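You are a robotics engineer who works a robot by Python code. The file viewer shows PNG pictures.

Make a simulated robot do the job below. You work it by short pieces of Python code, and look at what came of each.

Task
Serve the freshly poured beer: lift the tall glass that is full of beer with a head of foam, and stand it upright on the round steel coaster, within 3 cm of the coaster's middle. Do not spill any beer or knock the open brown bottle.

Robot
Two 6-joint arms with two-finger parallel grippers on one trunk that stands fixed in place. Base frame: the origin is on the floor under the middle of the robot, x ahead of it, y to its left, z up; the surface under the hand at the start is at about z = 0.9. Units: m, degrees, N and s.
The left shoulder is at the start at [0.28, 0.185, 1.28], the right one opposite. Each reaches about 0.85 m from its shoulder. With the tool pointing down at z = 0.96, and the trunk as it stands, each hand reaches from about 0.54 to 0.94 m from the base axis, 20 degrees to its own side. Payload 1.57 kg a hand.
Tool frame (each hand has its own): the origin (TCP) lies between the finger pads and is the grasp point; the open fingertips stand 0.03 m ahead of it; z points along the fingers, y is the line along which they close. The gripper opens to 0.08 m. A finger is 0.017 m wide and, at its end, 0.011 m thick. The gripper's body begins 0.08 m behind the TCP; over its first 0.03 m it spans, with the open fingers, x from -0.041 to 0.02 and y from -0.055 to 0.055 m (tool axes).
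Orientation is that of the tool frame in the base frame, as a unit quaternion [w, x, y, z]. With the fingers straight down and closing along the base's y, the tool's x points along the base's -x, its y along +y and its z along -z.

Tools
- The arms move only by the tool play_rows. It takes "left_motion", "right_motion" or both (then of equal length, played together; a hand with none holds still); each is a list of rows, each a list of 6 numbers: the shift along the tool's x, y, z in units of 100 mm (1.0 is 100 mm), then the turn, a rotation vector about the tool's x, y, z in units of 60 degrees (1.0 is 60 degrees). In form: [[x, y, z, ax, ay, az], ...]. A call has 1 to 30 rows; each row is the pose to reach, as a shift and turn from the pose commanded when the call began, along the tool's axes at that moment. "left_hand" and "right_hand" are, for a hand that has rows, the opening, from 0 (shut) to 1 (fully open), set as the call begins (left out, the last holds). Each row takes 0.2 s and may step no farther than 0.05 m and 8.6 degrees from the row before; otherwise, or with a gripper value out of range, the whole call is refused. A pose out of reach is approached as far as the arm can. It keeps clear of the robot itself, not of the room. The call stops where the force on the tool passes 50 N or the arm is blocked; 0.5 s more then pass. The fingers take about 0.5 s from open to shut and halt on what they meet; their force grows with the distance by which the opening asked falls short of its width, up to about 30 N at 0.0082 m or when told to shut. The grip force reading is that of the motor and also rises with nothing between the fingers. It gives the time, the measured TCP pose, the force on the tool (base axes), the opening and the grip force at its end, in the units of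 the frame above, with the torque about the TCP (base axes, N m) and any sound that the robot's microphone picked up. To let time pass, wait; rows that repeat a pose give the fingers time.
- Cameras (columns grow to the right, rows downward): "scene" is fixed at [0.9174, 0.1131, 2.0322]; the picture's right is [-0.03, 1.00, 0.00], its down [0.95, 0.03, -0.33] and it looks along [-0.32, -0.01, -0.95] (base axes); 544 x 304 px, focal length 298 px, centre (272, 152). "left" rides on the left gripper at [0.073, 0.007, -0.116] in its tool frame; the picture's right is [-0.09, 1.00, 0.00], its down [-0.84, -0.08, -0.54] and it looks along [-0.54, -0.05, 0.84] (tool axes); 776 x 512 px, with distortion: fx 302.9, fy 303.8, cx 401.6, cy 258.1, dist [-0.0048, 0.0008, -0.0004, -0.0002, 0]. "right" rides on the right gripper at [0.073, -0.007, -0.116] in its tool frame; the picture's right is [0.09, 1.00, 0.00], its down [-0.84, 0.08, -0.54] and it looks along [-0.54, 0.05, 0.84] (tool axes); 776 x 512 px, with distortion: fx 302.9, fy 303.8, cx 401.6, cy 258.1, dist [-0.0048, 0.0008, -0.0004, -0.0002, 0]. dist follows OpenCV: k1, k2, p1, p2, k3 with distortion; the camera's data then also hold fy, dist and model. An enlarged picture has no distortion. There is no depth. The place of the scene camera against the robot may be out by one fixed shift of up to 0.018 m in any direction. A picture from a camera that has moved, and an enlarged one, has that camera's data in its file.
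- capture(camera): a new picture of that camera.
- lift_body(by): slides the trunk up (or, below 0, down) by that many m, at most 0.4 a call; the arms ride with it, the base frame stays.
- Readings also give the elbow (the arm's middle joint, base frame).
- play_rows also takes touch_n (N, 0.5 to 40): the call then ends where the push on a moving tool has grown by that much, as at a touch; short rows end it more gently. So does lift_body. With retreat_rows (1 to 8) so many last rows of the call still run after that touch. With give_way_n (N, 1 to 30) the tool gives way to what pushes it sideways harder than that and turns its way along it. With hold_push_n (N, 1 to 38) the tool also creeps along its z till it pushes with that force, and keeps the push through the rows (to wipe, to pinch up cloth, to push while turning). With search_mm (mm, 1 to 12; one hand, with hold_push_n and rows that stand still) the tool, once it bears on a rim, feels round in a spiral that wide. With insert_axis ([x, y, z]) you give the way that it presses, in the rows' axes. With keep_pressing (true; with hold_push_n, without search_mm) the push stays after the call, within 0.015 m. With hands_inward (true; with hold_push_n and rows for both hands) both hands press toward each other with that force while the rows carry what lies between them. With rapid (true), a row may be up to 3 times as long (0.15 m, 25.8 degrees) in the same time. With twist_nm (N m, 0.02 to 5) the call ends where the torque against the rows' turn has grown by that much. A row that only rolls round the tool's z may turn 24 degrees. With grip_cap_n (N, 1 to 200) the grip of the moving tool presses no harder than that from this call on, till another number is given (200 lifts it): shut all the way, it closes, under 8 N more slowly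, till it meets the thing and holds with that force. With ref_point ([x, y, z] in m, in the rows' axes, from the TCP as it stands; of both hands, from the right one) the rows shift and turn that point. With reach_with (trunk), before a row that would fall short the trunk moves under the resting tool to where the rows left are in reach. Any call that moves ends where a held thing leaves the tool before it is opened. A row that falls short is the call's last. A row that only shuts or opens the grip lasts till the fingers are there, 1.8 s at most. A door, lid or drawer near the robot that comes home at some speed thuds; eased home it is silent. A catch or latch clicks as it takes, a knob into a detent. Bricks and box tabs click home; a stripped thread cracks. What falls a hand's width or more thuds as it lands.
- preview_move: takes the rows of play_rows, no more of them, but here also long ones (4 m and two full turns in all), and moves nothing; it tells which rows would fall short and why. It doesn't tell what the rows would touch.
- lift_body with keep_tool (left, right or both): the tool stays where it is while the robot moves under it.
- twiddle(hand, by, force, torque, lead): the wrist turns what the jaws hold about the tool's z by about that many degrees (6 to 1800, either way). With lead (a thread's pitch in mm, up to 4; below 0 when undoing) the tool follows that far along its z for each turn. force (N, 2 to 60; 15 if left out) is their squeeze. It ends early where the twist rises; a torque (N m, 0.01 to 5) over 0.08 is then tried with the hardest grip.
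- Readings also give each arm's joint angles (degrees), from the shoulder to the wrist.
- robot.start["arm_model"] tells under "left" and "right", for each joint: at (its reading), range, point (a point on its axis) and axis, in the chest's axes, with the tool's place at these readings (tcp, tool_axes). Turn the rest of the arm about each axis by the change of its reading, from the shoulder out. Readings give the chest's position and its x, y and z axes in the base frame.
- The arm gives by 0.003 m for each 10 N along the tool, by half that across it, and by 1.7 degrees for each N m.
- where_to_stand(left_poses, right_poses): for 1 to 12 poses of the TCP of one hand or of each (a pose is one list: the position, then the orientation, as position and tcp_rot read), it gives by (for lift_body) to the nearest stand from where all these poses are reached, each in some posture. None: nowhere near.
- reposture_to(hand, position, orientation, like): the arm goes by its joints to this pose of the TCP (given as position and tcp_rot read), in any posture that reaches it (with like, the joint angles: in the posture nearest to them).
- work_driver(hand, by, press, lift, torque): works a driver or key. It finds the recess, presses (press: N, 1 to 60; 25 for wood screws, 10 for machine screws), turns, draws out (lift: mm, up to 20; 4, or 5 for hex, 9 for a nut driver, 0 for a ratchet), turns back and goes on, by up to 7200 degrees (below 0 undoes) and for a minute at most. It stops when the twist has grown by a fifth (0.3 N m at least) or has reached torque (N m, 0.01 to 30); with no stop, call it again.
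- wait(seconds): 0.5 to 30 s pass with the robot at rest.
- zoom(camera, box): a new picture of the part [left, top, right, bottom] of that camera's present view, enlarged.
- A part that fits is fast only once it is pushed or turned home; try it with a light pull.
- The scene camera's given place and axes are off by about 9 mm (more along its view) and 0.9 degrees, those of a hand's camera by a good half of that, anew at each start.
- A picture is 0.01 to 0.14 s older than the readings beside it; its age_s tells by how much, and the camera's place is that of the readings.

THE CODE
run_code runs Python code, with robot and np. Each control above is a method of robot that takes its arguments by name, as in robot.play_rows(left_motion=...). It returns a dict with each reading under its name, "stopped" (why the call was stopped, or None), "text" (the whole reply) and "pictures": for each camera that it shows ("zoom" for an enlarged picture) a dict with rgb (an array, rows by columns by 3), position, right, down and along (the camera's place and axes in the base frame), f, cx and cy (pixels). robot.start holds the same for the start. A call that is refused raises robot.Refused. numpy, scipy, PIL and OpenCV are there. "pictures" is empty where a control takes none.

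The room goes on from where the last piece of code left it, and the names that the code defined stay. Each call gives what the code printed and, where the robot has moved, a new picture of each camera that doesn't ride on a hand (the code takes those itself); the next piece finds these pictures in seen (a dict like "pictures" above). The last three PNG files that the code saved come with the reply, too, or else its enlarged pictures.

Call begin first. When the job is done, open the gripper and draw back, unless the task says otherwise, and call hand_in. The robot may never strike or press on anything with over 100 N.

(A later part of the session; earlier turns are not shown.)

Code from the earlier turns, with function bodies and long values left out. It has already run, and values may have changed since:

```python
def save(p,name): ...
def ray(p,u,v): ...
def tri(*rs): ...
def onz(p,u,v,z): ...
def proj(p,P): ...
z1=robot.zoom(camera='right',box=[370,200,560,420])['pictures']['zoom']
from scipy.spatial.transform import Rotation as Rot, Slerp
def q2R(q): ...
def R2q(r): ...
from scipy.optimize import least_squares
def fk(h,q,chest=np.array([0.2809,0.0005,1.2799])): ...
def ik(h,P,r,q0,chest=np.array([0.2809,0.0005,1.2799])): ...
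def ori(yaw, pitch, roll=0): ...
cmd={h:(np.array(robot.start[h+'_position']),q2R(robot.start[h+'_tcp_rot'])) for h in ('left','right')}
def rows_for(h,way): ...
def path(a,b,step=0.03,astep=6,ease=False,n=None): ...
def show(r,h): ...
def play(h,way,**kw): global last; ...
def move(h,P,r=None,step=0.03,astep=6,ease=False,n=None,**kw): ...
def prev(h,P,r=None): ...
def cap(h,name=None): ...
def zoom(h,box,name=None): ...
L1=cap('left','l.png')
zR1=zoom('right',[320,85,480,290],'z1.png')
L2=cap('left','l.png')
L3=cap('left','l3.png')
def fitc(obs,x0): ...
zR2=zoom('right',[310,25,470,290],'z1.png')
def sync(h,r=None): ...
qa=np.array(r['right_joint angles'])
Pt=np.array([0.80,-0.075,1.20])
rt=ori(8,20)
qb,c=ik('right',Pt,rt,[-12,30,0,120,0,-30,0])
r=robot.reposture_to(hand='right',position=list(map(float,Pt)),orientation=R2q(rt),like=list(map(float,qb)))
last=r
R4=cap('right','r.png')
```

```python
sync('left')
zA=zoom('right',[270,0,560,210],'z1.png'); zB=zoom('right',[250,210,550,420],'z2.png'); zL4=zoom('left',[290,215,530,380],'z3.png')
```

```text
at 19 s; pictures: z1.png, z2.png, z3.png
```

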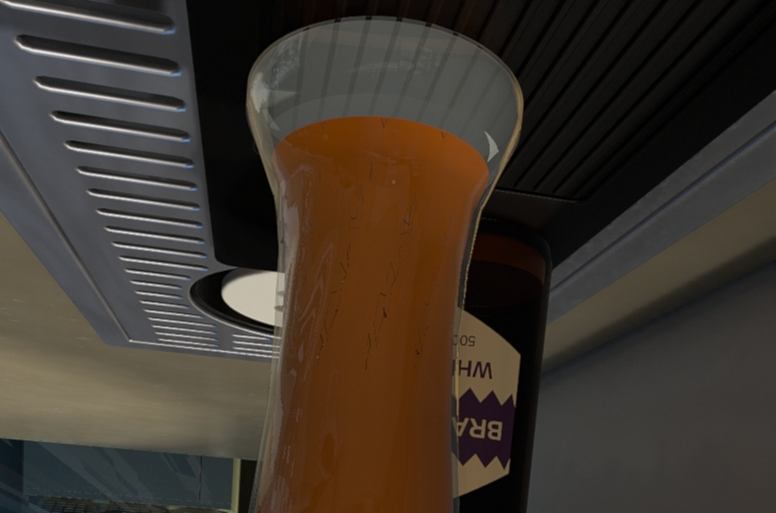

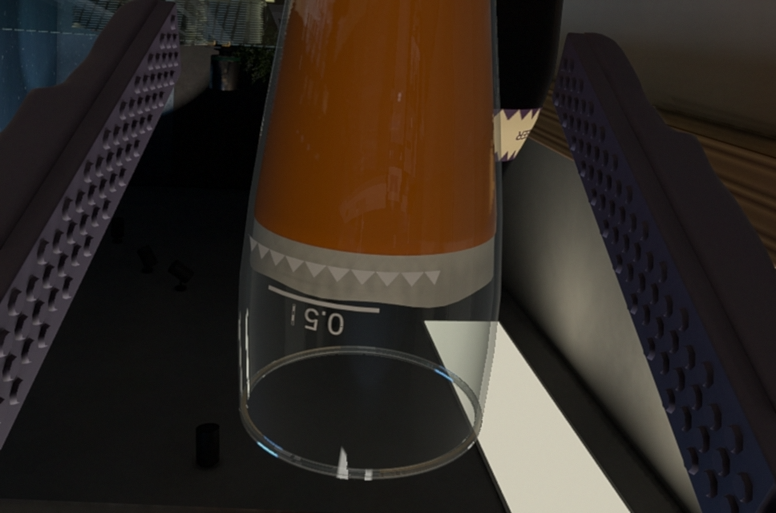

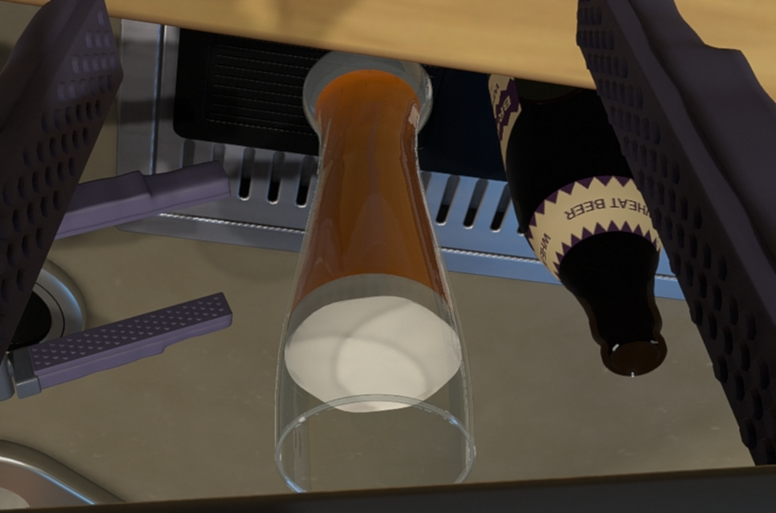

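```python
rimR=[(zR1,[(295,375),(382,325),(462,382),(378,432)]),(z1,[(328,385),(383,351),(434,385),(381,420)]),(zR2,[(301,453),(381,432),(462,461),(380,483)]),(zB,[(239,405),(360,346),(483,420),(356,480)])]
rimL=[(zL4,[(275,455),(375,395),(476,452)])]
print('rim R',fitc(rimR,[0.93,-0.05,1.16,0.04]));print('rim R+L',fitc(rimR+rimL,[0.93,-0.05,1.16,0.04]))
print('base',fitc([(zA,[(247,90),(385,15),(523,100),(300,30),(470,37)]),(zR2,[(342,78),(405,23),(467,85)]),(zR1,[(332,105),(390,52),(447,108)])],[0.93,-0.05,0.91,0.035]))
print('base',fitc([(zA,[(247,90),(385,15),(523,100),(300,30),(470,37)]),(zL4,[(303,95),(433,95),(320,60)]),(zR1,[(332,105),(390,52),(447,108)])],[0.93,-0.05,0.91,0.035]))
def prof(p,a,b,C):
    out=[]
    for u,v in (a,b):
        o,d=ray(p,u,v); t=((C-o[:2])@d[:2])/(d[:2]@d[:2]); P=o+t*d
        out.append((P[2],np.cross(np.r_[d[:2]/np.linalg.norm(d[:2]),0],np.r_[P[:2]-C,0])[2]))
    return 'z %.3f width %.4f off %.4f'%((out[0][0]+out[1][0])/2,abs(out[0][1]-out[1][1]),(out[0][1]+out[1][1])/2)
C=np.array([0.929,-0.0535])
for a,b in [((247,90),(523,105)),((272,190),(487,205)),((278,270),(466,285)),((274,350),(457,365)),((264,430),(457,445)),((254,495),(459,510))]: print(prof(zA,a,b,C))
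for a,b in [((283,10),(496,28)),((265,110),(499,130)),((248,210),(501,232)),((239,300),(499,322)),((239,400),(484,420))]: print(prof(zB,a,b,C))
for a,b in [((303,95),(433,95)),((320,150),(418,150)),((308,220),(430,220)),((288,310),(455,310)),((276,400),(472,400))]: print('L',prof(zL4,a,b,C))
# right fingertip as seen by the left camera
P,rr=np.array(last['right_position']),q2R(last['right_tcp_rot'])
for s in(1,-1): print(proj(zL4,P+rr.apply([0,s*0.04,0.03])))
for s in(1,-1): print(proj(R4,P+rr.apply([0.0085,s*0.04,0.03])),proj(R4,P+rr.apply([-0.0085,s*0.04,0.03])))
```

```text
rim R (array([ 0.9301, -0.0538,  1.1628,  0.0411]), np.float64(0.0015))
rim R+L (array([ 0.9293, -0.0522,  1.1624,  0.042 ]), np.float64(0.0038))
base (array([ 0.9349, -0.0552,  0.9086,  0.0402]), np.float64(0.0007))
base (array([ 0.9261, -0.0553,  0.9138,  0.0398]), np.float64(0.0031))
z 0.912 width 0.0790 off -0.0020
z 0.937 width 0.0630 off -0.0013
z 0.959 width 0.0560 off -0.0016
z 0.982 width 0.0554 off -0.0016
z 1.005 width 0.0592 off -0.0012
z 1.025 width 0.0635 off -0.0008
z 1.034 width 0.0663 off -0.0012
z 1.065 width 0.0740 off -0.0010
z 1.097 width 0.0814 off -0.0007
z 1.127 width 0.0850 off -0.0001
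z 1.161 width 0.0818 off 0.0000
L z 0.906 width 0.0794 off -0.0043
L z 0.956 width 0.0556 off -0.0042
L z 1.014 width 0.0633 off -0.0049
L z 1.077 width 0.0779 off -0.0045
L z 1.127 width 0.0831 off -0.0041
(np.float64(234.72479224784283), np.float64(191.83227990800725))
(np.float64(236.69548939034533), np.float64(305.9956396103107))
(np.float64(479.882638639507), np.float64(216.40490213698845)) (np.float64(472.77074759038885), np.float64(244.40697441124655))
(np.float64(326.14099199912096), np.float64(202.97026382279668)) (np.float64(327.4523493409524), np.float64(232.38484350891164))
at 19 s; pictures: none, as the robot has not moved
```

```python
G=np.array([0.928,-0.050,1.027]); rg=ori(6,15); fw=np.array([np.cos(np.radians(6)),np.sin(np.radians(6)),0])
prev('right',G-0.06*fw,rg)
move('right',G-0.06*fw,rg,step=0.012,astep=3,ease=True)
R5=cap('right','r.png'); zL5=zoom('left',[290,215,530,380],'z3.png')
```

```text
every row is in reach
right pos [0.8676, -0.0563, 1.0266] err_deg [-0.2  0.1  0.1] F [0.4, 0.7, -0.3] T [-0.03, -0.01, -0.02] gap 0.0799 grip 0.1 q [-15.9, 68.2, 0.0, 105.2, 10.3, -68.4, -1.4] elb [0.5863, -0.099, 1.3742] stop None t 20.5 chest [0.2805, 0.0007, 1.2806]
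at 21 s; pictures: scene, r.png, z3.png
```

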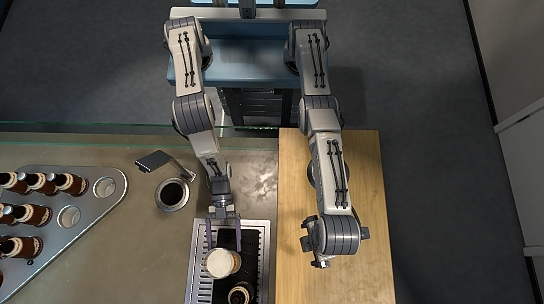

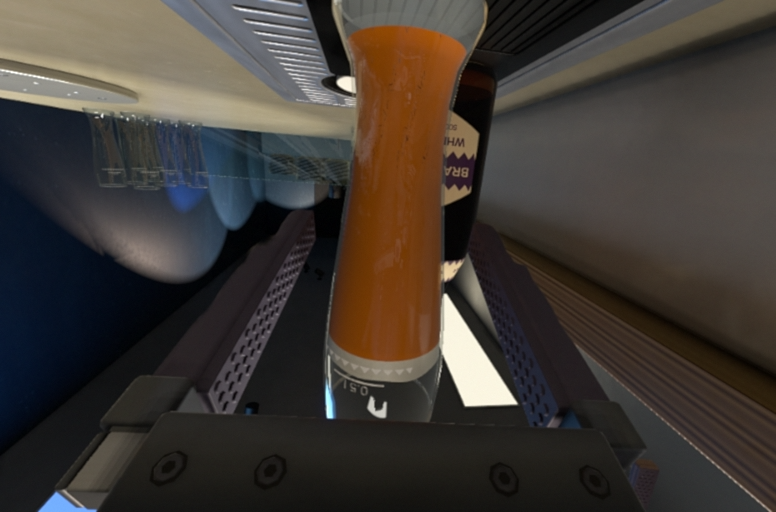

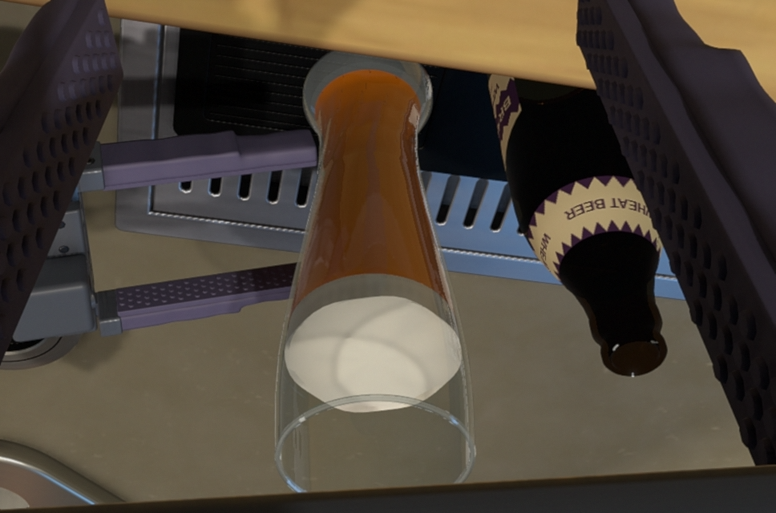

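```python
move('right',G,rg,step=0.005,touch_n=4)
R6=cap('right','r.png'); zL6=zoom('left',[290,215,530,380],'z3.png')
```

```text
right pos [0.9279, -0.0497, 1.0269] err_deg [-0.1  0.1 -0. ] F [0.5, 0.3, 0.2] T [-0.01, -0.03, 0.04] gap 0.0799 grip 0.1 q [-14.6, 71.5, 0.0, 90.6, 10.0, -57.1, -3.3] elb [0.5913, -0.1056, 1.3549] stop None t 23.6 chest [0.2806, 0.0007, 1.2806]
at 24 s; pictures: scene, r.png, z3.png
```

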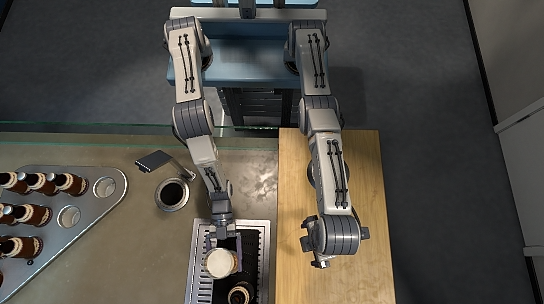

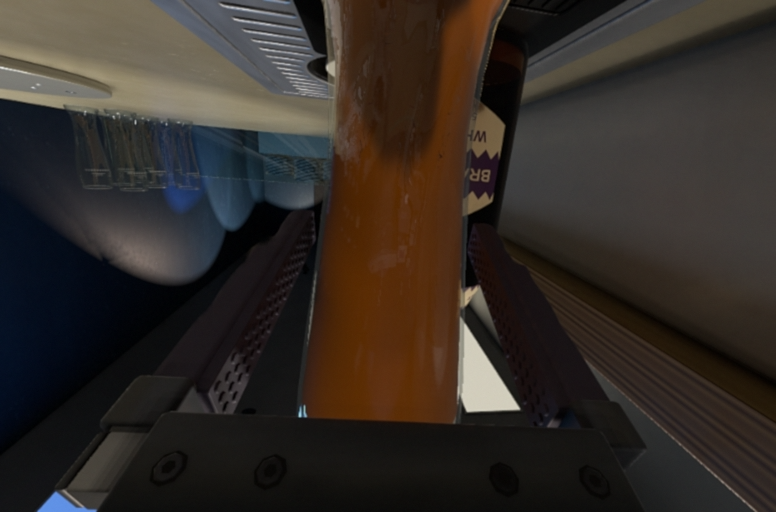

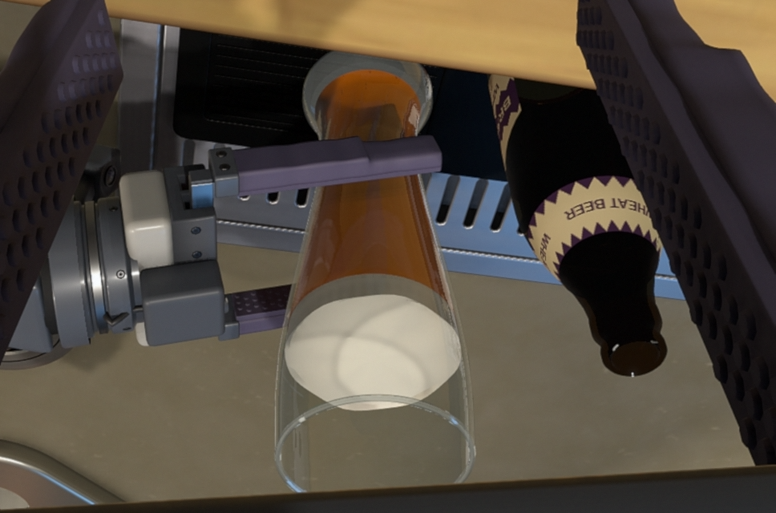

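```python
def hold(h,n=3,**kw): return play(h,[cmd[h]]*n,**kw)
r=robot.wait(seconds=1.0); show(r,'right'); F0=np.array(r['right_contact_force'])
hold('right',3,right_hand=0.88)
hold('right',8,right_hand=0.0,grip_cap_n=6)
hold('right',5,right_hand=0.0,grip_cap_n=200)
R7=cap('right','r.png'); zL7=zoom('left',[290,215,530,380],'z3.png')
```

```text
right pos [0.928, -0.0497, 1.0266] err_deg [-0.2  0.1  0.1] F [-0.3, 0.4, -0.4] T [0.01, 0.02, -0.03] gap 0.0799 grip 0.0 q [-14.6, 71.6, 0.0, 90.5, 10.0, -57.1, -3.3] elb [0.5937, -0.1018, 1.3522] stop None t 24.6 chest [0.2805, 0.0007, 1.2806]
right pos [0.9281, -0.0497, 1.0264] err_deg [-0.2  0.1  0.1] F [-0.2, 0.4, -0.3] T [-0.05, -0.01, 0.02] gap 0.0699 grip 0.0 q [-14.6, 71.6, 0.0, 90.4, 10.0, -57.1, -3.3] elb [0.5937, -0.1018, 1.3522] stop None t 25.5 chest [0.2805, 0.0007, 1.2806]
right pos [0.9283, -0.05, 1.0266] err_deg [-0.2 -0.3 -0.1] F [0.0, -2.4, 1.4] T [-0.03, -0.01, -0.02] gap 0.0667 grip 5.9 q [-14.6, 71.9, 0.0, 90.3, 10.0, -57.7, -3.3] elb [0.5934, -0.1051, 1.3472] stop None t 27.9 chest [0.2805, 0.0006, 1.2806]
right pos [0.9283, -0.05, 1.0266] err_deg [-0.   0.1 -0.1] F [0.3, -1.6, 1.2] T [0.01, 0.06, -0.04] gap 0.0666 grip 28.8 q [-14.6, 71.7, 0.0, 90.4, 10.0, -57.3, -3.3] elb [0.5931, -0.1049, 1.3521] stop None t 29.0 chest [0.2805, 0.0007, 1.2807]
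at 29 s; pictures: scene, r.png, z3.png
```

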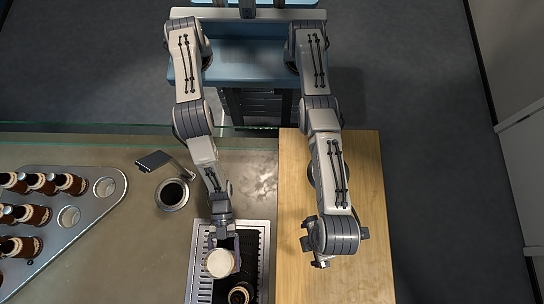

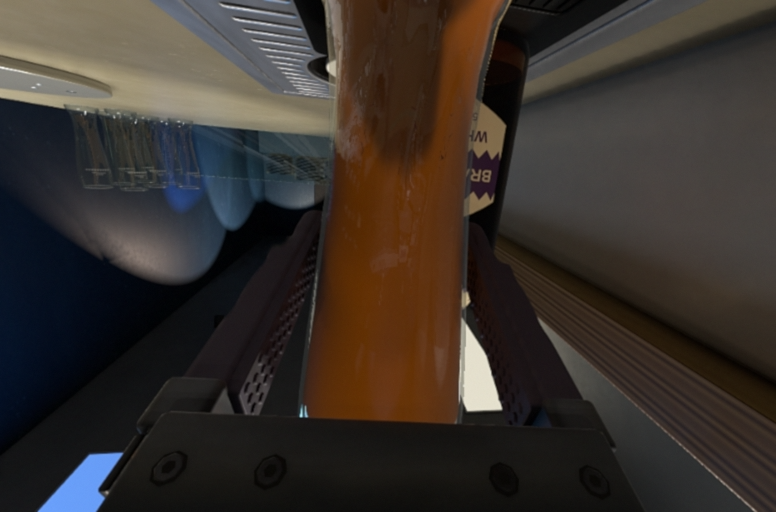

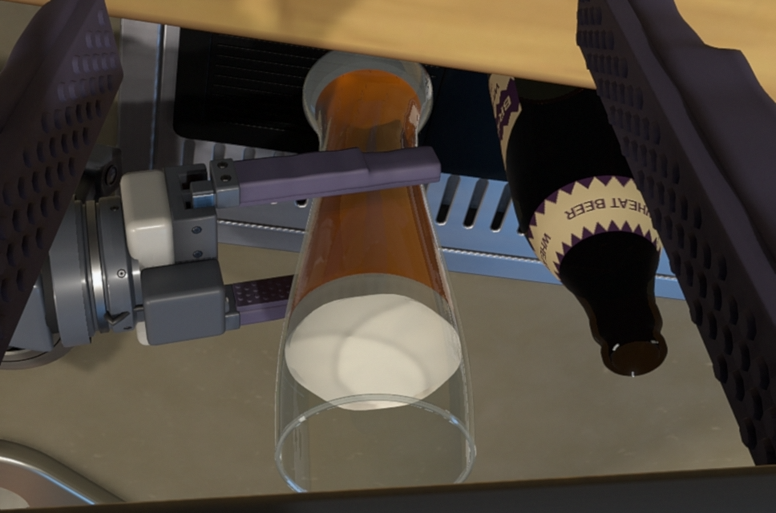

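```python
move('right',G+[0,0,0.025],rg,n=12,ease=True)
r=robot.wait(seconds=1.0); show(r,'right')
R8=cap('right','r.png'); zL8=zoom('left',[290,215,530,380],'z3.png')
```

```text
right pos [0.9296, -0.0496, 1.0511] err_deg [-0.1  0.1 -0.2] F [-0.3, 0.1, -8.9] T [0.0, 0.02, 0.01] gap 0.0666 grip 29.1 q [-14.7, 67.7, 0.0, 93.1, 10.2, -56.0, -3.6] elb [0.5878, -0.1061, 1.3739] stop None t 31.9 chest [0.2809, 0.0007, 1.2805]
right pos [0.9297, -0.0497, 1.051] err_deg [-0.1  0.1 -0.2] F [0.8, 0.8, -8.6] T [-0.02, 0.02, -0.01] gap 0.0666 grip 28.5 q [-14.7, 67.7, 0.0, 93.1, 10.2, -56.0, -3.6] elb [0.5899, -0.1049, 1.3725] stop None t 32.9 chest [0.281, 0.0007, 1.2805]
at 33 s; pictures: scene, r.png, z3.png
```

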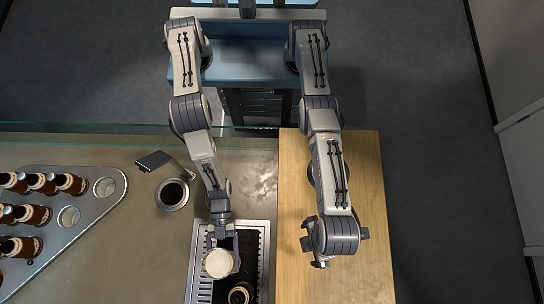

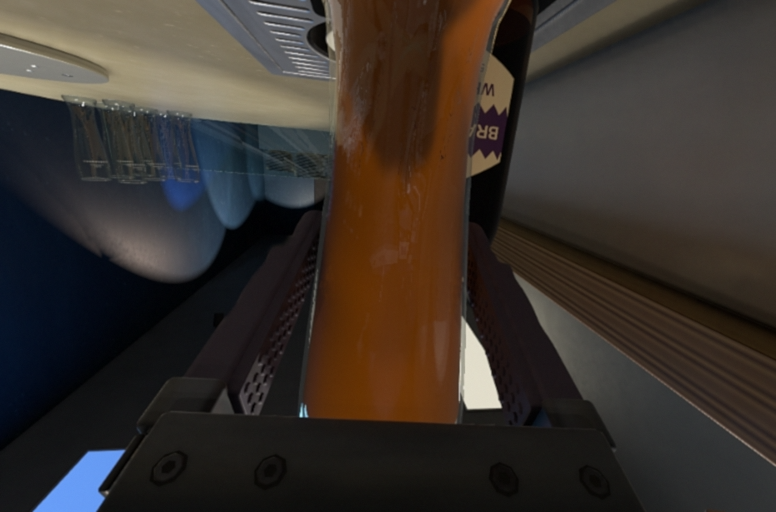

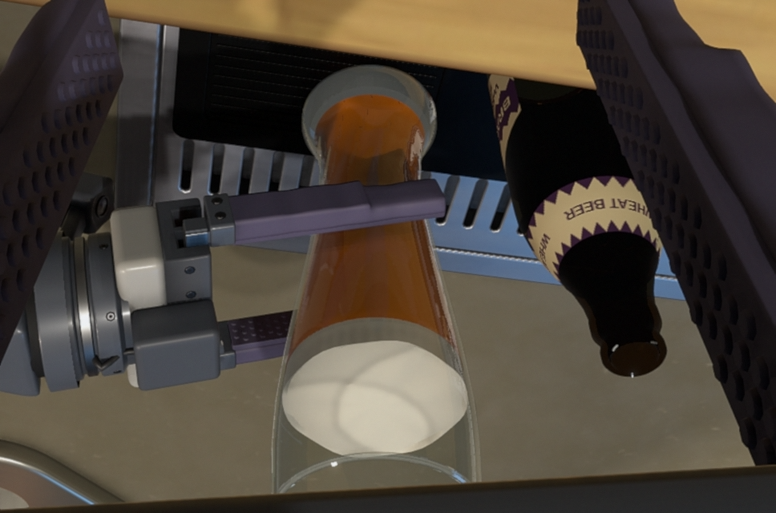

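```python
PL=np.array([0.68,0.49,1.22]); rl=ori(-80,62)
print(ik('left',PL,rl,last['left_joint angles']))
prev('left',PL,rl)
Up=np.array([0.90,-0.053,1.295]); Cs=np.array([0.6515,0.2645,1.295]); rc=ori(47,15)
w=path(cmd['right'],(Up,rg),0.04,8)+path((Up,rg),(Cs,rc),0.04,8)+path((Cs,rc),(Cs-[0,0,0.06],rc),0.04,8)
print(len(w),robot.preview_move(right_motion=rows_for('right',w))['text'])
q=last['right_joint angles']
for P,rr in w[::2]:
    q,c=ik('right',P,rr,q); pts=fk('right',q)[2]; print(P.round(3),q,c,pts[3].round(2),pts[5].round(2))
```

```text
(array([  47. ,   48.5,    0. ,   58.7,   22. ,   90.5, -130.3]), np.float64(0.0))
every row is in reach
20 right hand would fall short: row 16, 17, 18, 19, 20 (row 16: the arm would meet the other arm; short by 0.038 m and 4.0 degrees; another posture of the arm reaches the last pose; with reach_with the robot looks for a place from which the rows are in reach)
[ 0.924 -0.05   1.087] [-14.6  61.5   0.   97.9  10.2 -54.7  -3.7] 0.0 [ 0.58 -0.11  1.41] [ 0.71 -0.07  1.15]
[ 0.916 -0.051  1.156] [-14.8  50.4   0.  104.1  11.1 -49.8  -4.9] 0.0 [ 0.55 -0.11  1.46] [ 0.7  -0.07  1.21]
[ 0.908 -0.052  1.226] [-14.9  39.8   0.  107.4  12.8 -42.7  -7.1] 0.0 [ 0.51 -0.12  1.51] [ 0.69 -0.08  1.28]
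[ 0.9   -0.053  1.295] [-15.1  30.2   0.  107.8  15.9 -33.8 -11. ] 0.0 [ 0.47 -0.13  1.55] [ 0.68 -0.08  1.35]
[0.855 0.005 1.295] [-20.9  26.5   0.  114.8  12.1 -36.7  -7.8] 0.0 [ 0.45 -0.12  1.56] [ 0.64 -0.05  1.35]
[0.81  0.062 1.295] [-27.5  23.8   0.  119.6  10.1 -38.8  -6.2] 0.0 [ 0.43 -0.11  1.57] [ 0.61 -0.01  1.35]
[0.764 0.12  1.295] [-34.6  22.3   0.  122.4   9.3 -40.   -5.6] 0.0 [ 0.41 -0.09  1.57] [0.57 0.02 1.35]
[0.719 0.178 1.295] [-41.9  22.    0.  123.    9.1 -40.2  -5.4] 0.0 [ 0.4  -0.08  1.57] [0.54 0.05 1.35]
[0.674 0.236 1.295] [-49.1  22.8   0.  121.5   8.8 -39.6  -5.3] 0.0 [ 0.39 -0.06  1.57] [0.52 0.09 1.35]
[0.652 0.264 1.265] [-52.5  27.8   0.  121.1   7.7 -44.   -4.1] 0.0 [ 0.39 -0.04  1.55] [0.5  0.11 1.32]
at 33 s; pictures: scene
```

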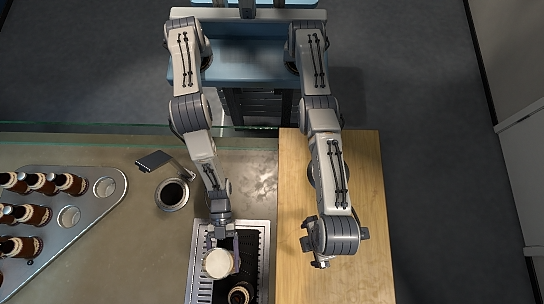

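```python
move('left',PL,rl,step=0.03,astep=5,ease=True)
print(robot.preview_move(right_motion=rows_for('right',w))['text'])
L9=cap('left','l.png')
```

```text
left pos [0.6809, 0.4913, 1.2159] err_deg [-0.3  0.1 -0.2] F [0.4, -0.2, 0.9] T [-0.01, 0.01, -0.02] gap 0.0802 grip 0.1 q [47.0, 49.3, 0.0, 57.5, 22.0, 91.1, -130.3] elb [0.4653, 0.3827, 1.4649] stop None t 37.1 chest [0.2804, -0.0001, 1.2788]
every row is in reach
at 37 s; pictures: scene, l.png
```

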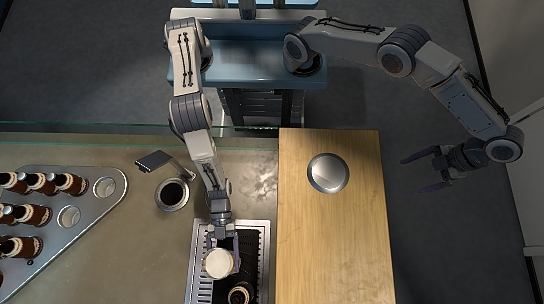

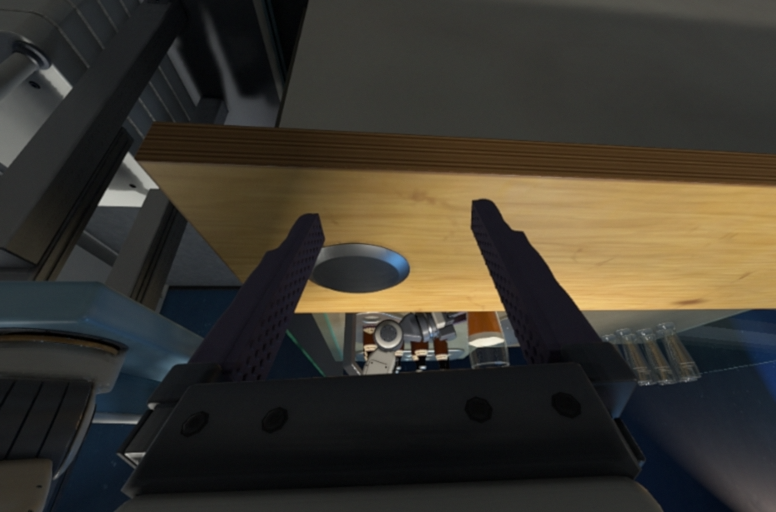

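```python
PL=np.array([0.64,0.49,1.22]); rl=ori(-83,46)
prev('left',PL,rl)
move('left',PL,rl,step=0.03,astep=4,ease=True)
move('right',Up,rg,n=30,ease=True)
r=robot.wait(seconds=1.0); show(r,'right')
R10=cap('right','r.png'); L10=cap('left','l.png')
```

```text
every row is in reach
left pos [0.6412, 0.4907, 1.2168] err_deg [ 0.  -0.3 -0.1] F [0.1, -0.2, -0.2] T [-0.03, 0.02, 0.0] gap 0.0802 grip 0.1 q [53.5, 54.5, 0.0, 54.6, 29.7, 104.0, -138.2] elb [0.4505, 0.4171, 1.4424] stop None t 38.9 chest [0.2804, -0.0001, 1.2788]
right pos [0.9015, -0.0529, 1.2943] err_deg [-0.1  0.1 -0.2] F [0.3, 0.0, -8.5] T [0.02, 0.0, 0.02] gap 0.0666 grip 29.2 q [-15.2, 30.2, 0.0, 107.5, 16.4, -33.6, -11.5] elb [0.4689, -0.1343, 1.5432] stop None t 45.4 chest [0.2803, -0.0001, 1.2788]
right pos [0.9014, -0.0528, 1.2942] err_deg [-0.1  0.1 -0.2] F [0.0, -0.4, -8.7] T [-0.03, 0.02, 0.0] gap 0.0666 grip 29.3 q [-15.2, 30.2, 0.0, 107.5, 16.4, -33.6, -11.5] elb [0.4689, -0.1343, 1.5432] stop None t 46.4 chest [0.2803, -0.0001, 1.2788]
at 46 s; pictures: scene, r.png, l.png
```

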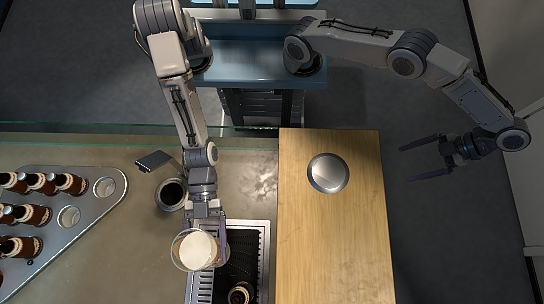

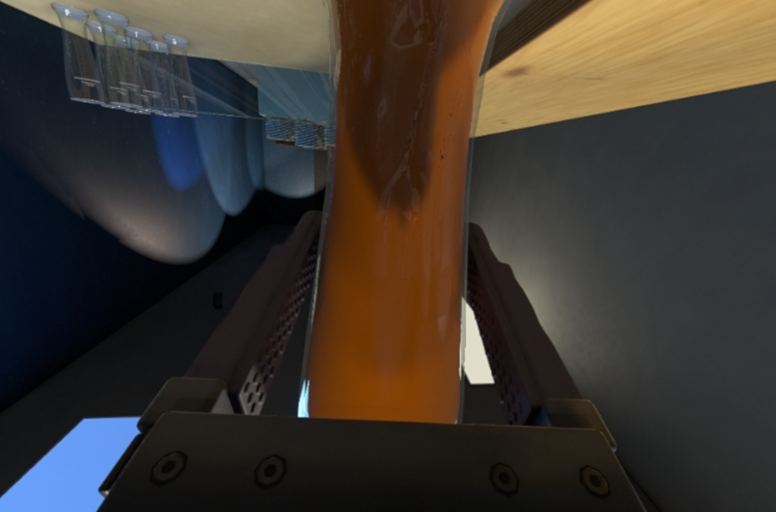

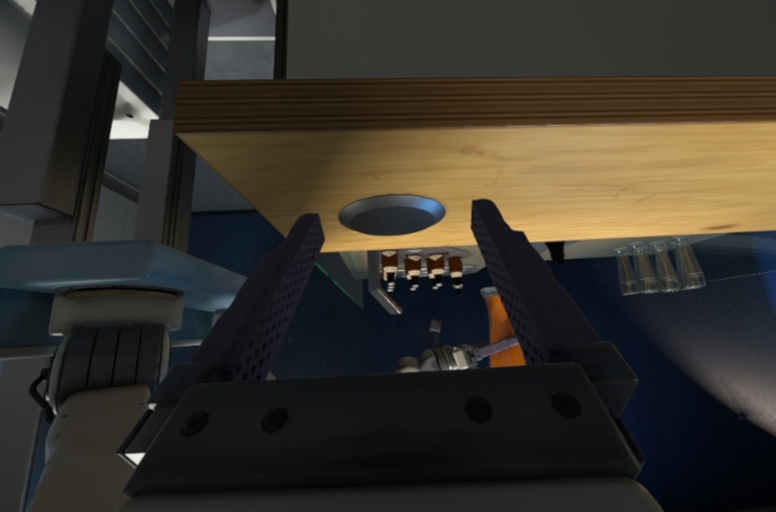

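```python
print('foot height seen by left', prof(L10,(480,290),(497,289),np.array([0.9015,-0.053])))
prev('right',Cs,rc)
move('right',Cs,rc,n=30,ease=True)
r=robot.wait(seconds=1.0); show(r,'right')
R11=cap('right','r.png'); zL11=zoom('left',[260,170,520,380],'l.png'); zS=zoom('scene',[270,110,400,220],'z1.png')
```

```text
foot height seen by left z 1.173 width 0.0379 off -0.0256
every row is in reach
right pos [0.6519, 0.2637, 1.2961] err_deg [-0.1 -0.1 -0.1] F [0.5, -0.2, -7.9] T [-0.02, -0.05, -0.03] gap 0.0666 grip 29.2 q [-52.5, 23.3, 0.0, 119.9, 8.6, -38.6, -5.5] elb [0.3796, -0.0545, 1.5676] stop None t 53.5 chest [0.2802, 0.0001, 1.2788]
right pos [0.6516, 0.2642, 1.2959] err_deg [-0.1 -0.1 -0.1] F [0.1, 0.3, -9.4] T [-0.01, 0.01, 0.0] gap 0.0666 grip 29.5 q [-52.5, 23.4, 0.0, 119.9, 8.7, -38.7, -5.6] elb [0.3796, -0.0545, 1.5676] stop None t 54.5 chest [0.2802, 0.0001, 1.2788]
at 55 s; pictures: scene, r.png, l.png, z1.png
```

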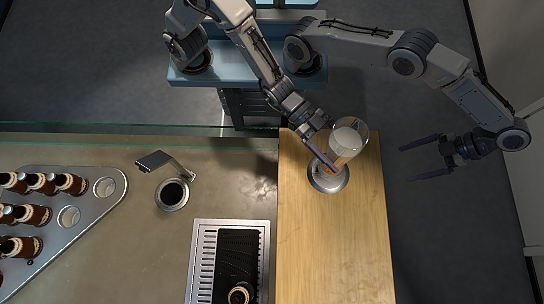

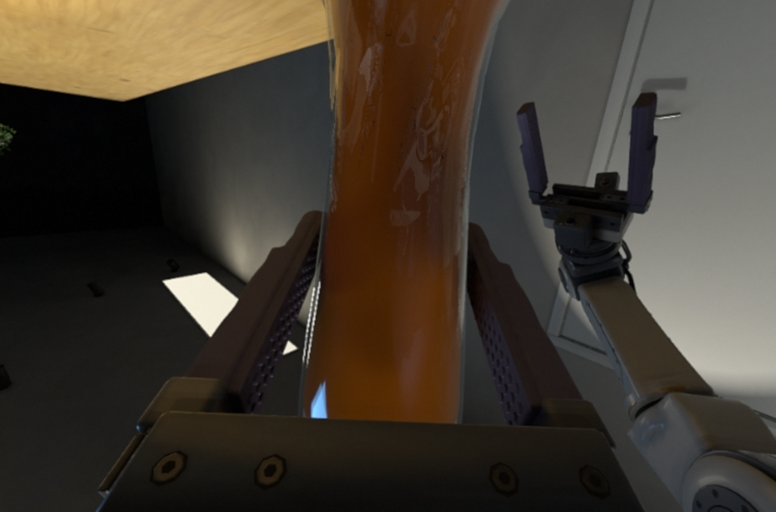

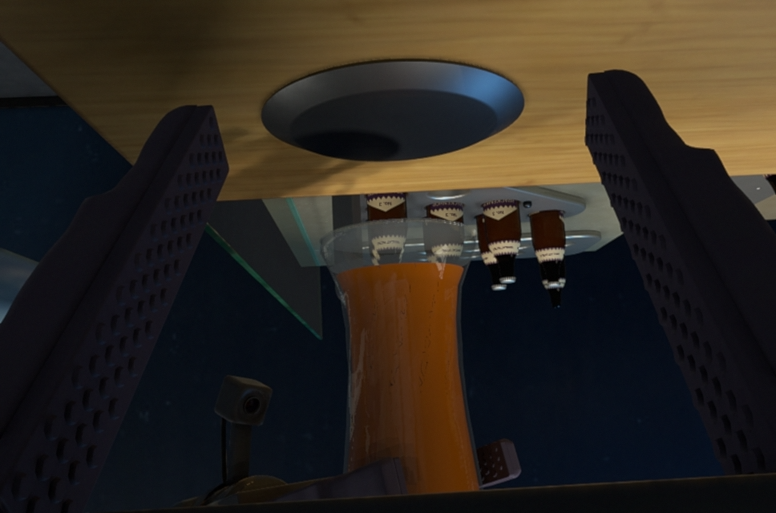

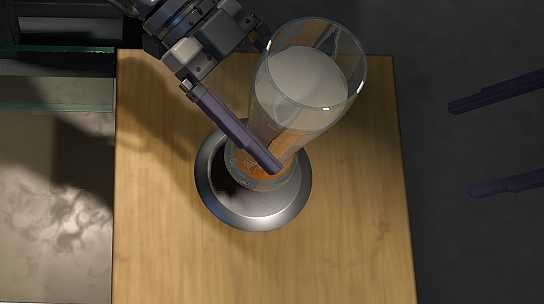

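```python
move('right',[0.6515,0.2645,1.255],rc,n=14,ease=True)
r=robot.wait(seconds=1.0); show(r,'right')
zL12=zoom('left',[310,180,470,290],'l.png'); zS=zoom('scene',[290,135,370,205],'z1.png')
```

```text
right pos [0.6518, 0.2648, 1.2547] err_deg [-0.1 -0.1  0. ] F [0.0, 0.1, -9.0] T [-0.01, 0.02, -0.01] gap 0.0666 grip 29.2 q [-52.5, 29.2, 0.0, 121.3, 7.6, -45.8, -4.0] elb [0.3948, -0.0338, 1.547] stop None t 57.6 chest [0.2802, 0.0001, 1.2788]
right pos [0.6517, 0.2649, 1.2546] err_deg [-0.  -0.2  0.2] F [-0.4, -0.2, -8.7] T [-0.01, 0.01, -0.02] gap 0.0666 grip 29.2 q [-52.6, 29.2, 0.0, 121.3, 7.6, -45.8, -4.1] elb [0.3948, -0.0338, 1.547] stop None t 58.6 chest [0.2802, 0.0001, 1.2788]
at 59 s; pictures: scene, l.png, z1.png
```

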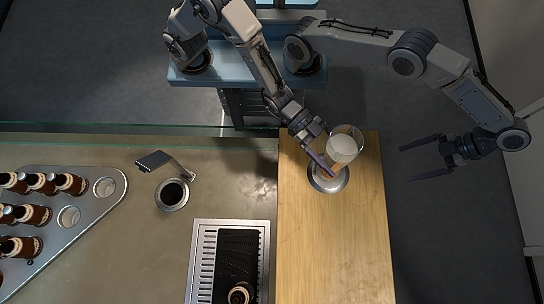

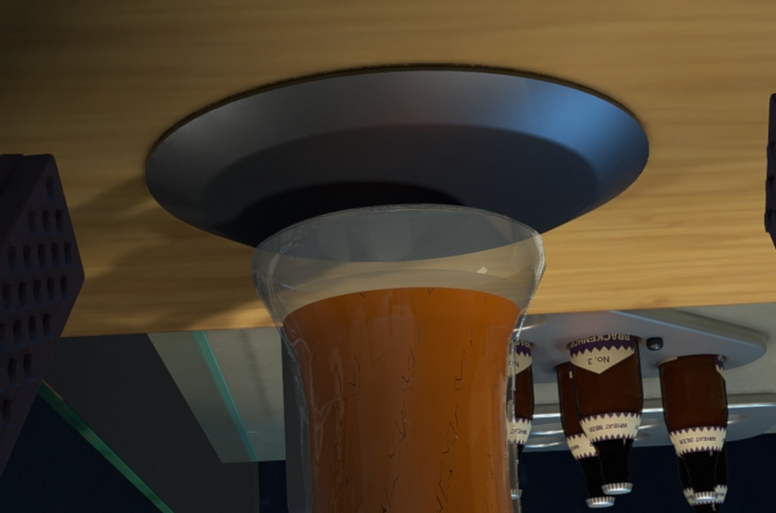

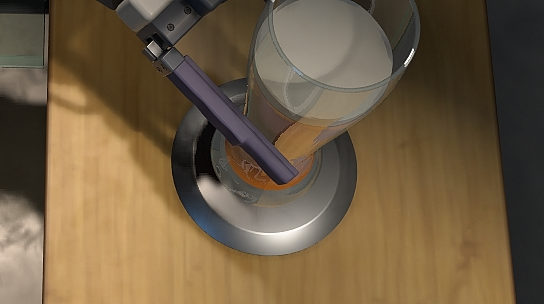

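```python
r=move('right',[0.6515,0.2645,1.228],rc,n=20,touch_n=4)
r=robot.wait(seconds=1.0); last=r; show(r,'right')
zL13=zoom('left',[310,180,470,290],'l.png'); R13=cap('right','r.png')
```

```text
clock: 61.8
left_position: [0.6413, 0.4906, 1.2169]
left_tcp_rot: [0.281, 0.616, 0.692, -0.249]
left_contact_force: [-0.1, 1.6, -0.2]
left_torque: [0.02, 0.0, -0.01]
left_finger_gap: 0.0802
left_grip_force: 0.1
left_joint angles: [53.4, 54.6, 0.0, 54.5, 29.7, 104.0, -138.1]
left_elbow: [0.4525, 0.4193, 1.4391]
right_position: [0.6522, 0.2647, 1.2423]
right_tcp_rot: [0.559, -0.316, 0.727, 0.242]
right_contact_force: [0.4, 0.2, -6.6]
right_torque: [0.11, -0.02, -0.05]
right_finger_gap: 0.0666
right_grip_force: 29.1
right_joint angles: [-52.4, 31.0, 0.0, 121.5, 7.2, -47.8, -3.5]
right_elbow: [0.4013, -0.0246, 1.5421]
right joints allow a turn about the tool's z of: [170.0, -170.0]
trunk travel left (down, up): [-0.874, 0.116]
chest position: [0.2801, -0.0, 1.2788]
chest axes: [[1.0, 0.0, -0.0003], [0.0, 1.0, -0.0002], [0.0003, 0.0002, 1.0]]
stopped in row 14 (right hand): the force on the tool changed by as much as was asked; the commanded pose now lies on the row's line, as far along as the tool got
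right pos [0.6522, 0.2647, 1.2423] err_deg [0. 0. 0.] F [0.4, 0.2, -6.6] T [0.11, -0.02, -0.05] gap 0.0666 grip 29.1 q [-52.4, 31.0, 0.0, 121.5, 7.2, -47.8, -3.5] elb [0.4013, -0.0246, 1.5421] stop stopped in row 14 (right hand): the force on the tool changed by as much as was asked; the commanded pose now lies on the row's line, as far along as the tool got t 61.8 chest [0.2801, -0.0, 1.2788]
right pos [0.6523, 0.2647, 1.2423] err_deg [0.  0.  0.1] F [1.2, -0.3, -7.4] T [0.03, 0.04, -0.04] gap 0.0666 grip 29.4 q [-52.4, 31.0, 0.0, 121.5, 7.1, -47.8, -3.5] elb [0.4013, -0.0246, 1.5421] stop None t 62.8 chest [0.2802, 0.0001, 1.2788]
at 63 s; pictures: scene, l.png, r.png
```

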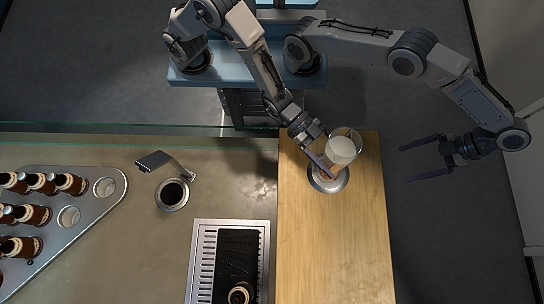

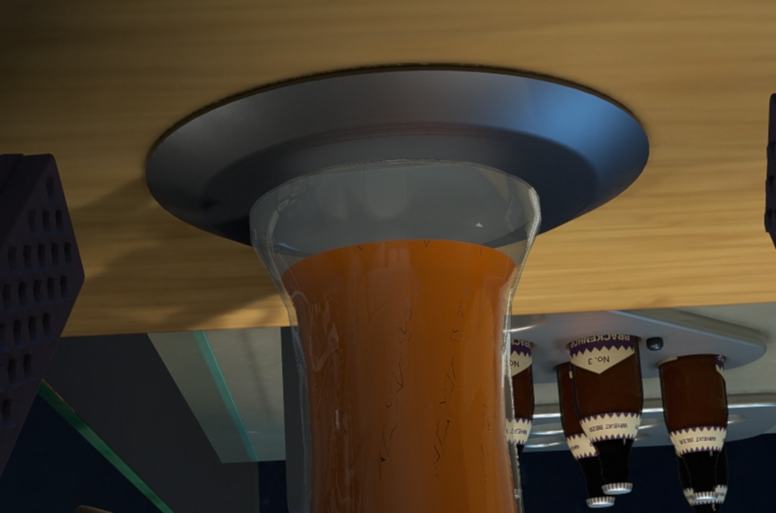

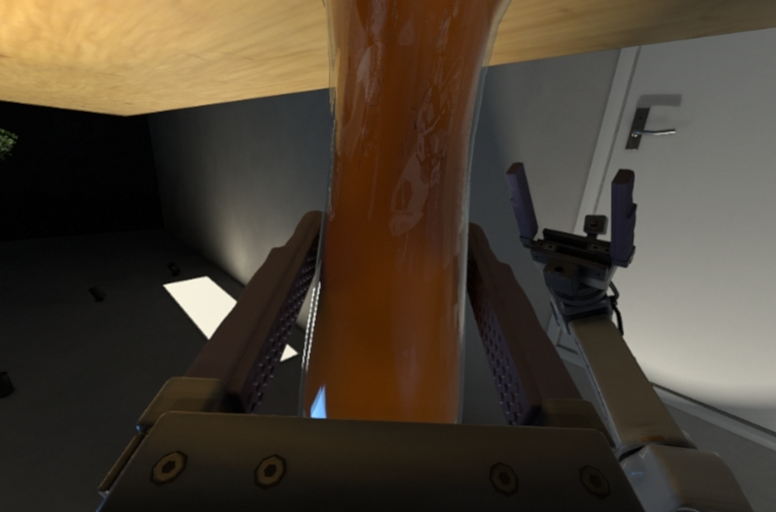

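```python
for i in range(6):
    P,rr=cmd['right']
    play('right',[(P-[0,0,0.0003],rr),(P-[0,0,0.0006],rr)])
    r=robot.wait(seconds=0.8); last=r; print('  mean',r['right_contact_force'],r['right_torque'],r['right_position'])
    if r['right_contact_force'][2]>-1.8: break
zL14=zoom('left',[310,180,470,290],'l.png')
```

```text
right pos [0.652, 0.2646, 1.2423] err_deg [-0.1 -0.   0.1] F [0.3, -1.3, -7.0] T [0.0, 0.02, -0.01] gap 0.0666 grip 28.4 q [-52.5, 31.0, 0.0, 121.6, 7.2, -47.9, -3.6] elb [0.4013, -0.0246, 1.5421] stop None t 63.4 chest [0.2801, -0.0, 1.2789]
  mean [1.1, 0.7, -5.0] [0.03, 0.03, -0.03] [0.6517, 0.2647, 1.2423]
right pos [0.6517, 0.2648, 1.2423] err_deg [0. 0. 0.] F [-0.3, -1.0, -2.3] T [0.02, 0.04, 0.0] gap 0.0666 grip 29.6 q [-52.5, 31.0, 0.0, 121.5, 7.2, -47.9, -3.6] elb [0.4016, -0.0278, 1.5394] stop None t 64.9 chest [0.28, -0.0001, 1.2789]
  mean [-0.3, -1.1, -0.2] [0.0, 0.05, 0.01] [0.6518, 0.2648, 1.2423]
at 66 s; pictures: scene, l.png
```

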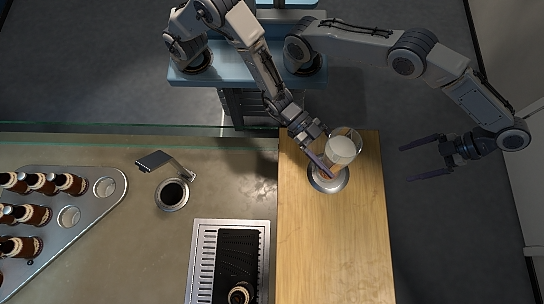

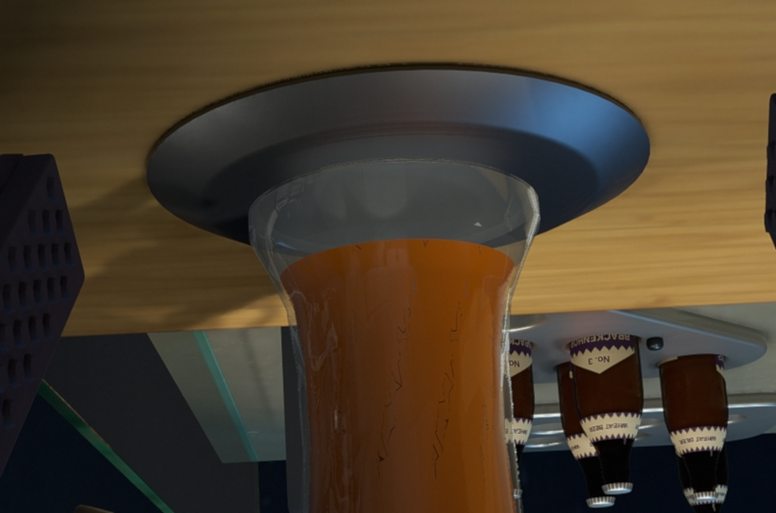

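```python
hold('right',4,right_hand=0.88)
hold('right',4,right_hand=1.0)
R15=cap('right','r.png'); zL15=zoom('left',[260,170,520,380],'l.png')
Pb=cmd['right'][0]-0.10*np.array([np.cos(np.radians(47)),np.sin(np.radians(47)),0])
prev('right',Pb,cmd['right'][1]); q,c=ik('right',Pb,rc,last['right_joint angles']); print(q,c,fk('right',q)[2][5])
```

```text
right pos [0.6518, 0.2646, 1.2424] err_deg [0. 0. 0.] F [0.6, 0.7, 0.6] T [0.0, 0.0, -0.02] gap 0.0703 grip 0.0 q [-52.5, 31.0, 0.0, 121.5, 7.2, -47.8, -3.5] elb [0.4012, -0.0264, 1.5413] stop None t 68.1 chest [0.2799, -0.0001, 1.2789]
right pos [0.6519, 0.2647, 1.2421] err_deg [0. 0. 0.] F [0.1, -0.1, -0.9] T [0.04, 0.01, 0.02] gap 0.08 grip 0.0 q [-52.5, 31.0, 0.0, 121.5, 7.2, -47.8, -3.5] elb [0.4012, -0.0264, 1.5413] stop None t 69.3 chest [0.2799, -0.0001, 1.2789]
every row is in reach
[-54.5  22.    0.  142.8   8.4 -60.   -2.3] 0.0 [0.43569139 0.03254927 1.29950025]
at 69 s; pictures: scene, r.png, l.png
```

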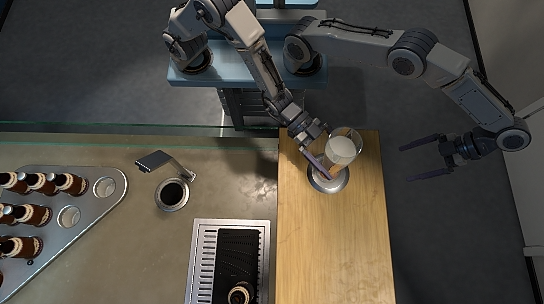

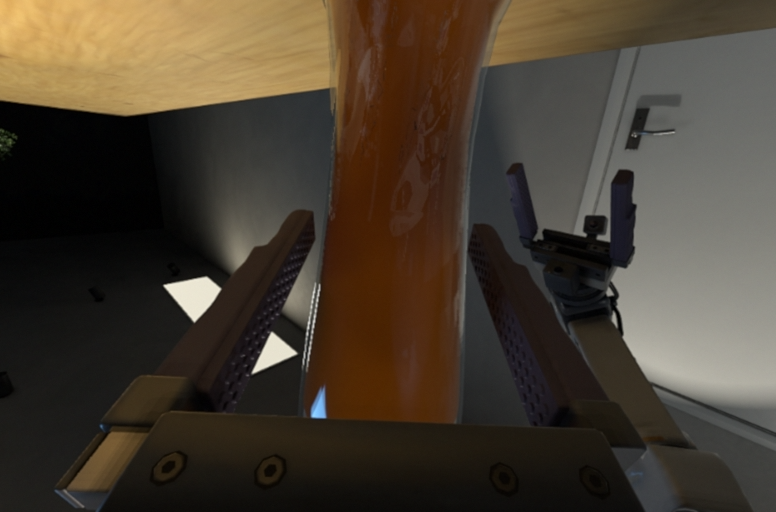

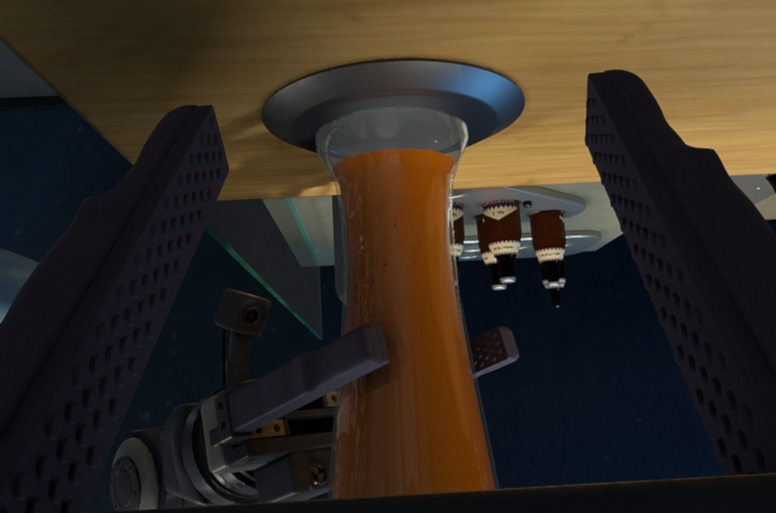

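```python
move('right',Pb,cmd['right'][1],step=0.005,touch_n=4)
R16=cap('right','r.png')
Pe=np.array([0.68,-0.04,1.33]); re=ori(20,15)
prev('right',Pe,re)
```

```text
right pos [0.5833, 0.1923, 1.2422] err_deg [0.  0.  0.1] F [-0.3, 0.3, -0.5] T [0.01, -0.02, -0.02] gap 0.08 grip 0.0 q [-54.4, 21.7, 0.0, 142.7, 8.3, -59.7, -2.4] elb [0.372, -0.0564, 1.5734] stop None t 73.8 chest [0.2799, -0.0001, 1.2789]
right hand would fall short: row 2, 3, 4, 5, 6, 7 (row 2: joint 3 at its end (1 is at the shoulder); short by 0.02 m and 2.0 degrees; the last pose is in reach with the trunk moved by -0.05 m; with reach_with the robot looks for a place from which the rows are in reach)
at 74 s; pictures: scene, r.png
```

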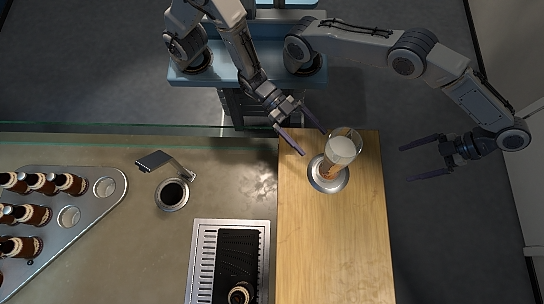

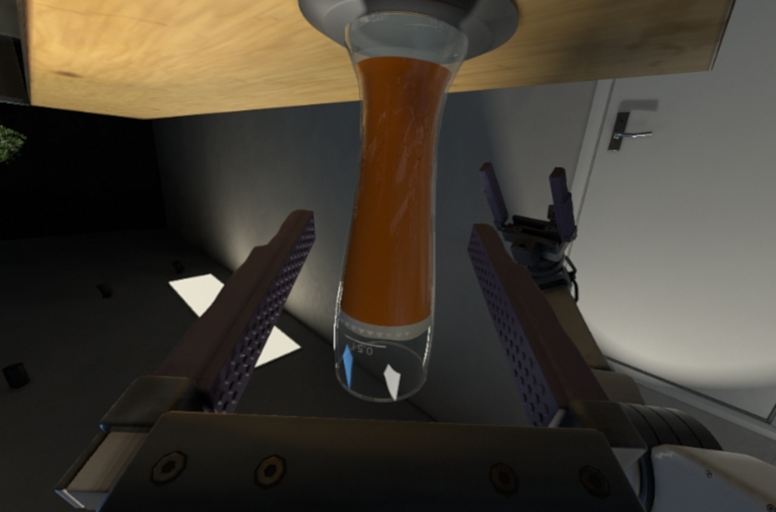

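```python
P0_,r0_=cmd['right']; sh=np.array([0.281,-0.185,0]); way=[]
for s in (1-np.cos(np.pi*np.arange(1,21)/20))/2:
    Rz=Rot.from_euler('z',-32*s,degrees=True)
    way.append((sh+Rz.apply(P0_-sh)+[0,0,0.07*max(0,(s-0.35)/0.65)],Rz*r0_))
t=robot.preview_move(right_motion=rows_for('right',way))['text']; print(t)
if 'every row' in t: play('right',way)
r=robot.wait(seconds=3)
zS=zoom('scene',[290,120,380,205],'z1.png'); zT=zoom('scene',[170,215,300,304],'z2.png'); zL17=zoom('left',[260,170,520,380],'l.png')
print('coaster',fitc([(zL15,[(262,115),(400,59),(525,100)]),(L1,[(301,85),(376,2),(452,90),(378,173)]),(L2,[(279,147),(355,85),(442,160),(368,217)])],[0.65,0.27,1.1,0.07]))
def planefit(p,pts,z):
    Q=np.array([onz(p,u,v,z)[:2] for u,v in pts]); s=least_squares(lambda x:np.hypot(Q[:,0]-x[0],Q[:,1]-x[1])-x[2],[0.65,0.26,0.04]); return s.x.round(4)
print('foot',planefit(zL14,[(249,222),(300,174),(400,159),(490,170),(540,207)],1.121),'top',planefit(zL14,[(205,190),(270,147),(410,123),(540,140),(598,178)],1.121))
```

```text
every row is in reach
right pos [0.7377, -0.0267, 1.3113] err_deg [0.2 0.2 0.1] F [0.0, 0.3, 0.1] T [-0.03, -0.05, -0.04] gap 0.08 grip 0.0 q [-22.4, 8.6, 0.0, 139.5, 10.3, -43.4, -5.4] elb [0.3584, -0.1531, 1.5995] stop None t 78.1 chest [0.2799, -0.0001, 1.2789]
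coaster (array([0.6522, 0.2642, 1.1125, 0.0669]), np.float64(0.0011))
foot [0.6482 0.2585 0.0396] top [0.6498 0.2676 0.0522]
at 81 s; pictures: scene, z1.png, z2.png, l.png
```

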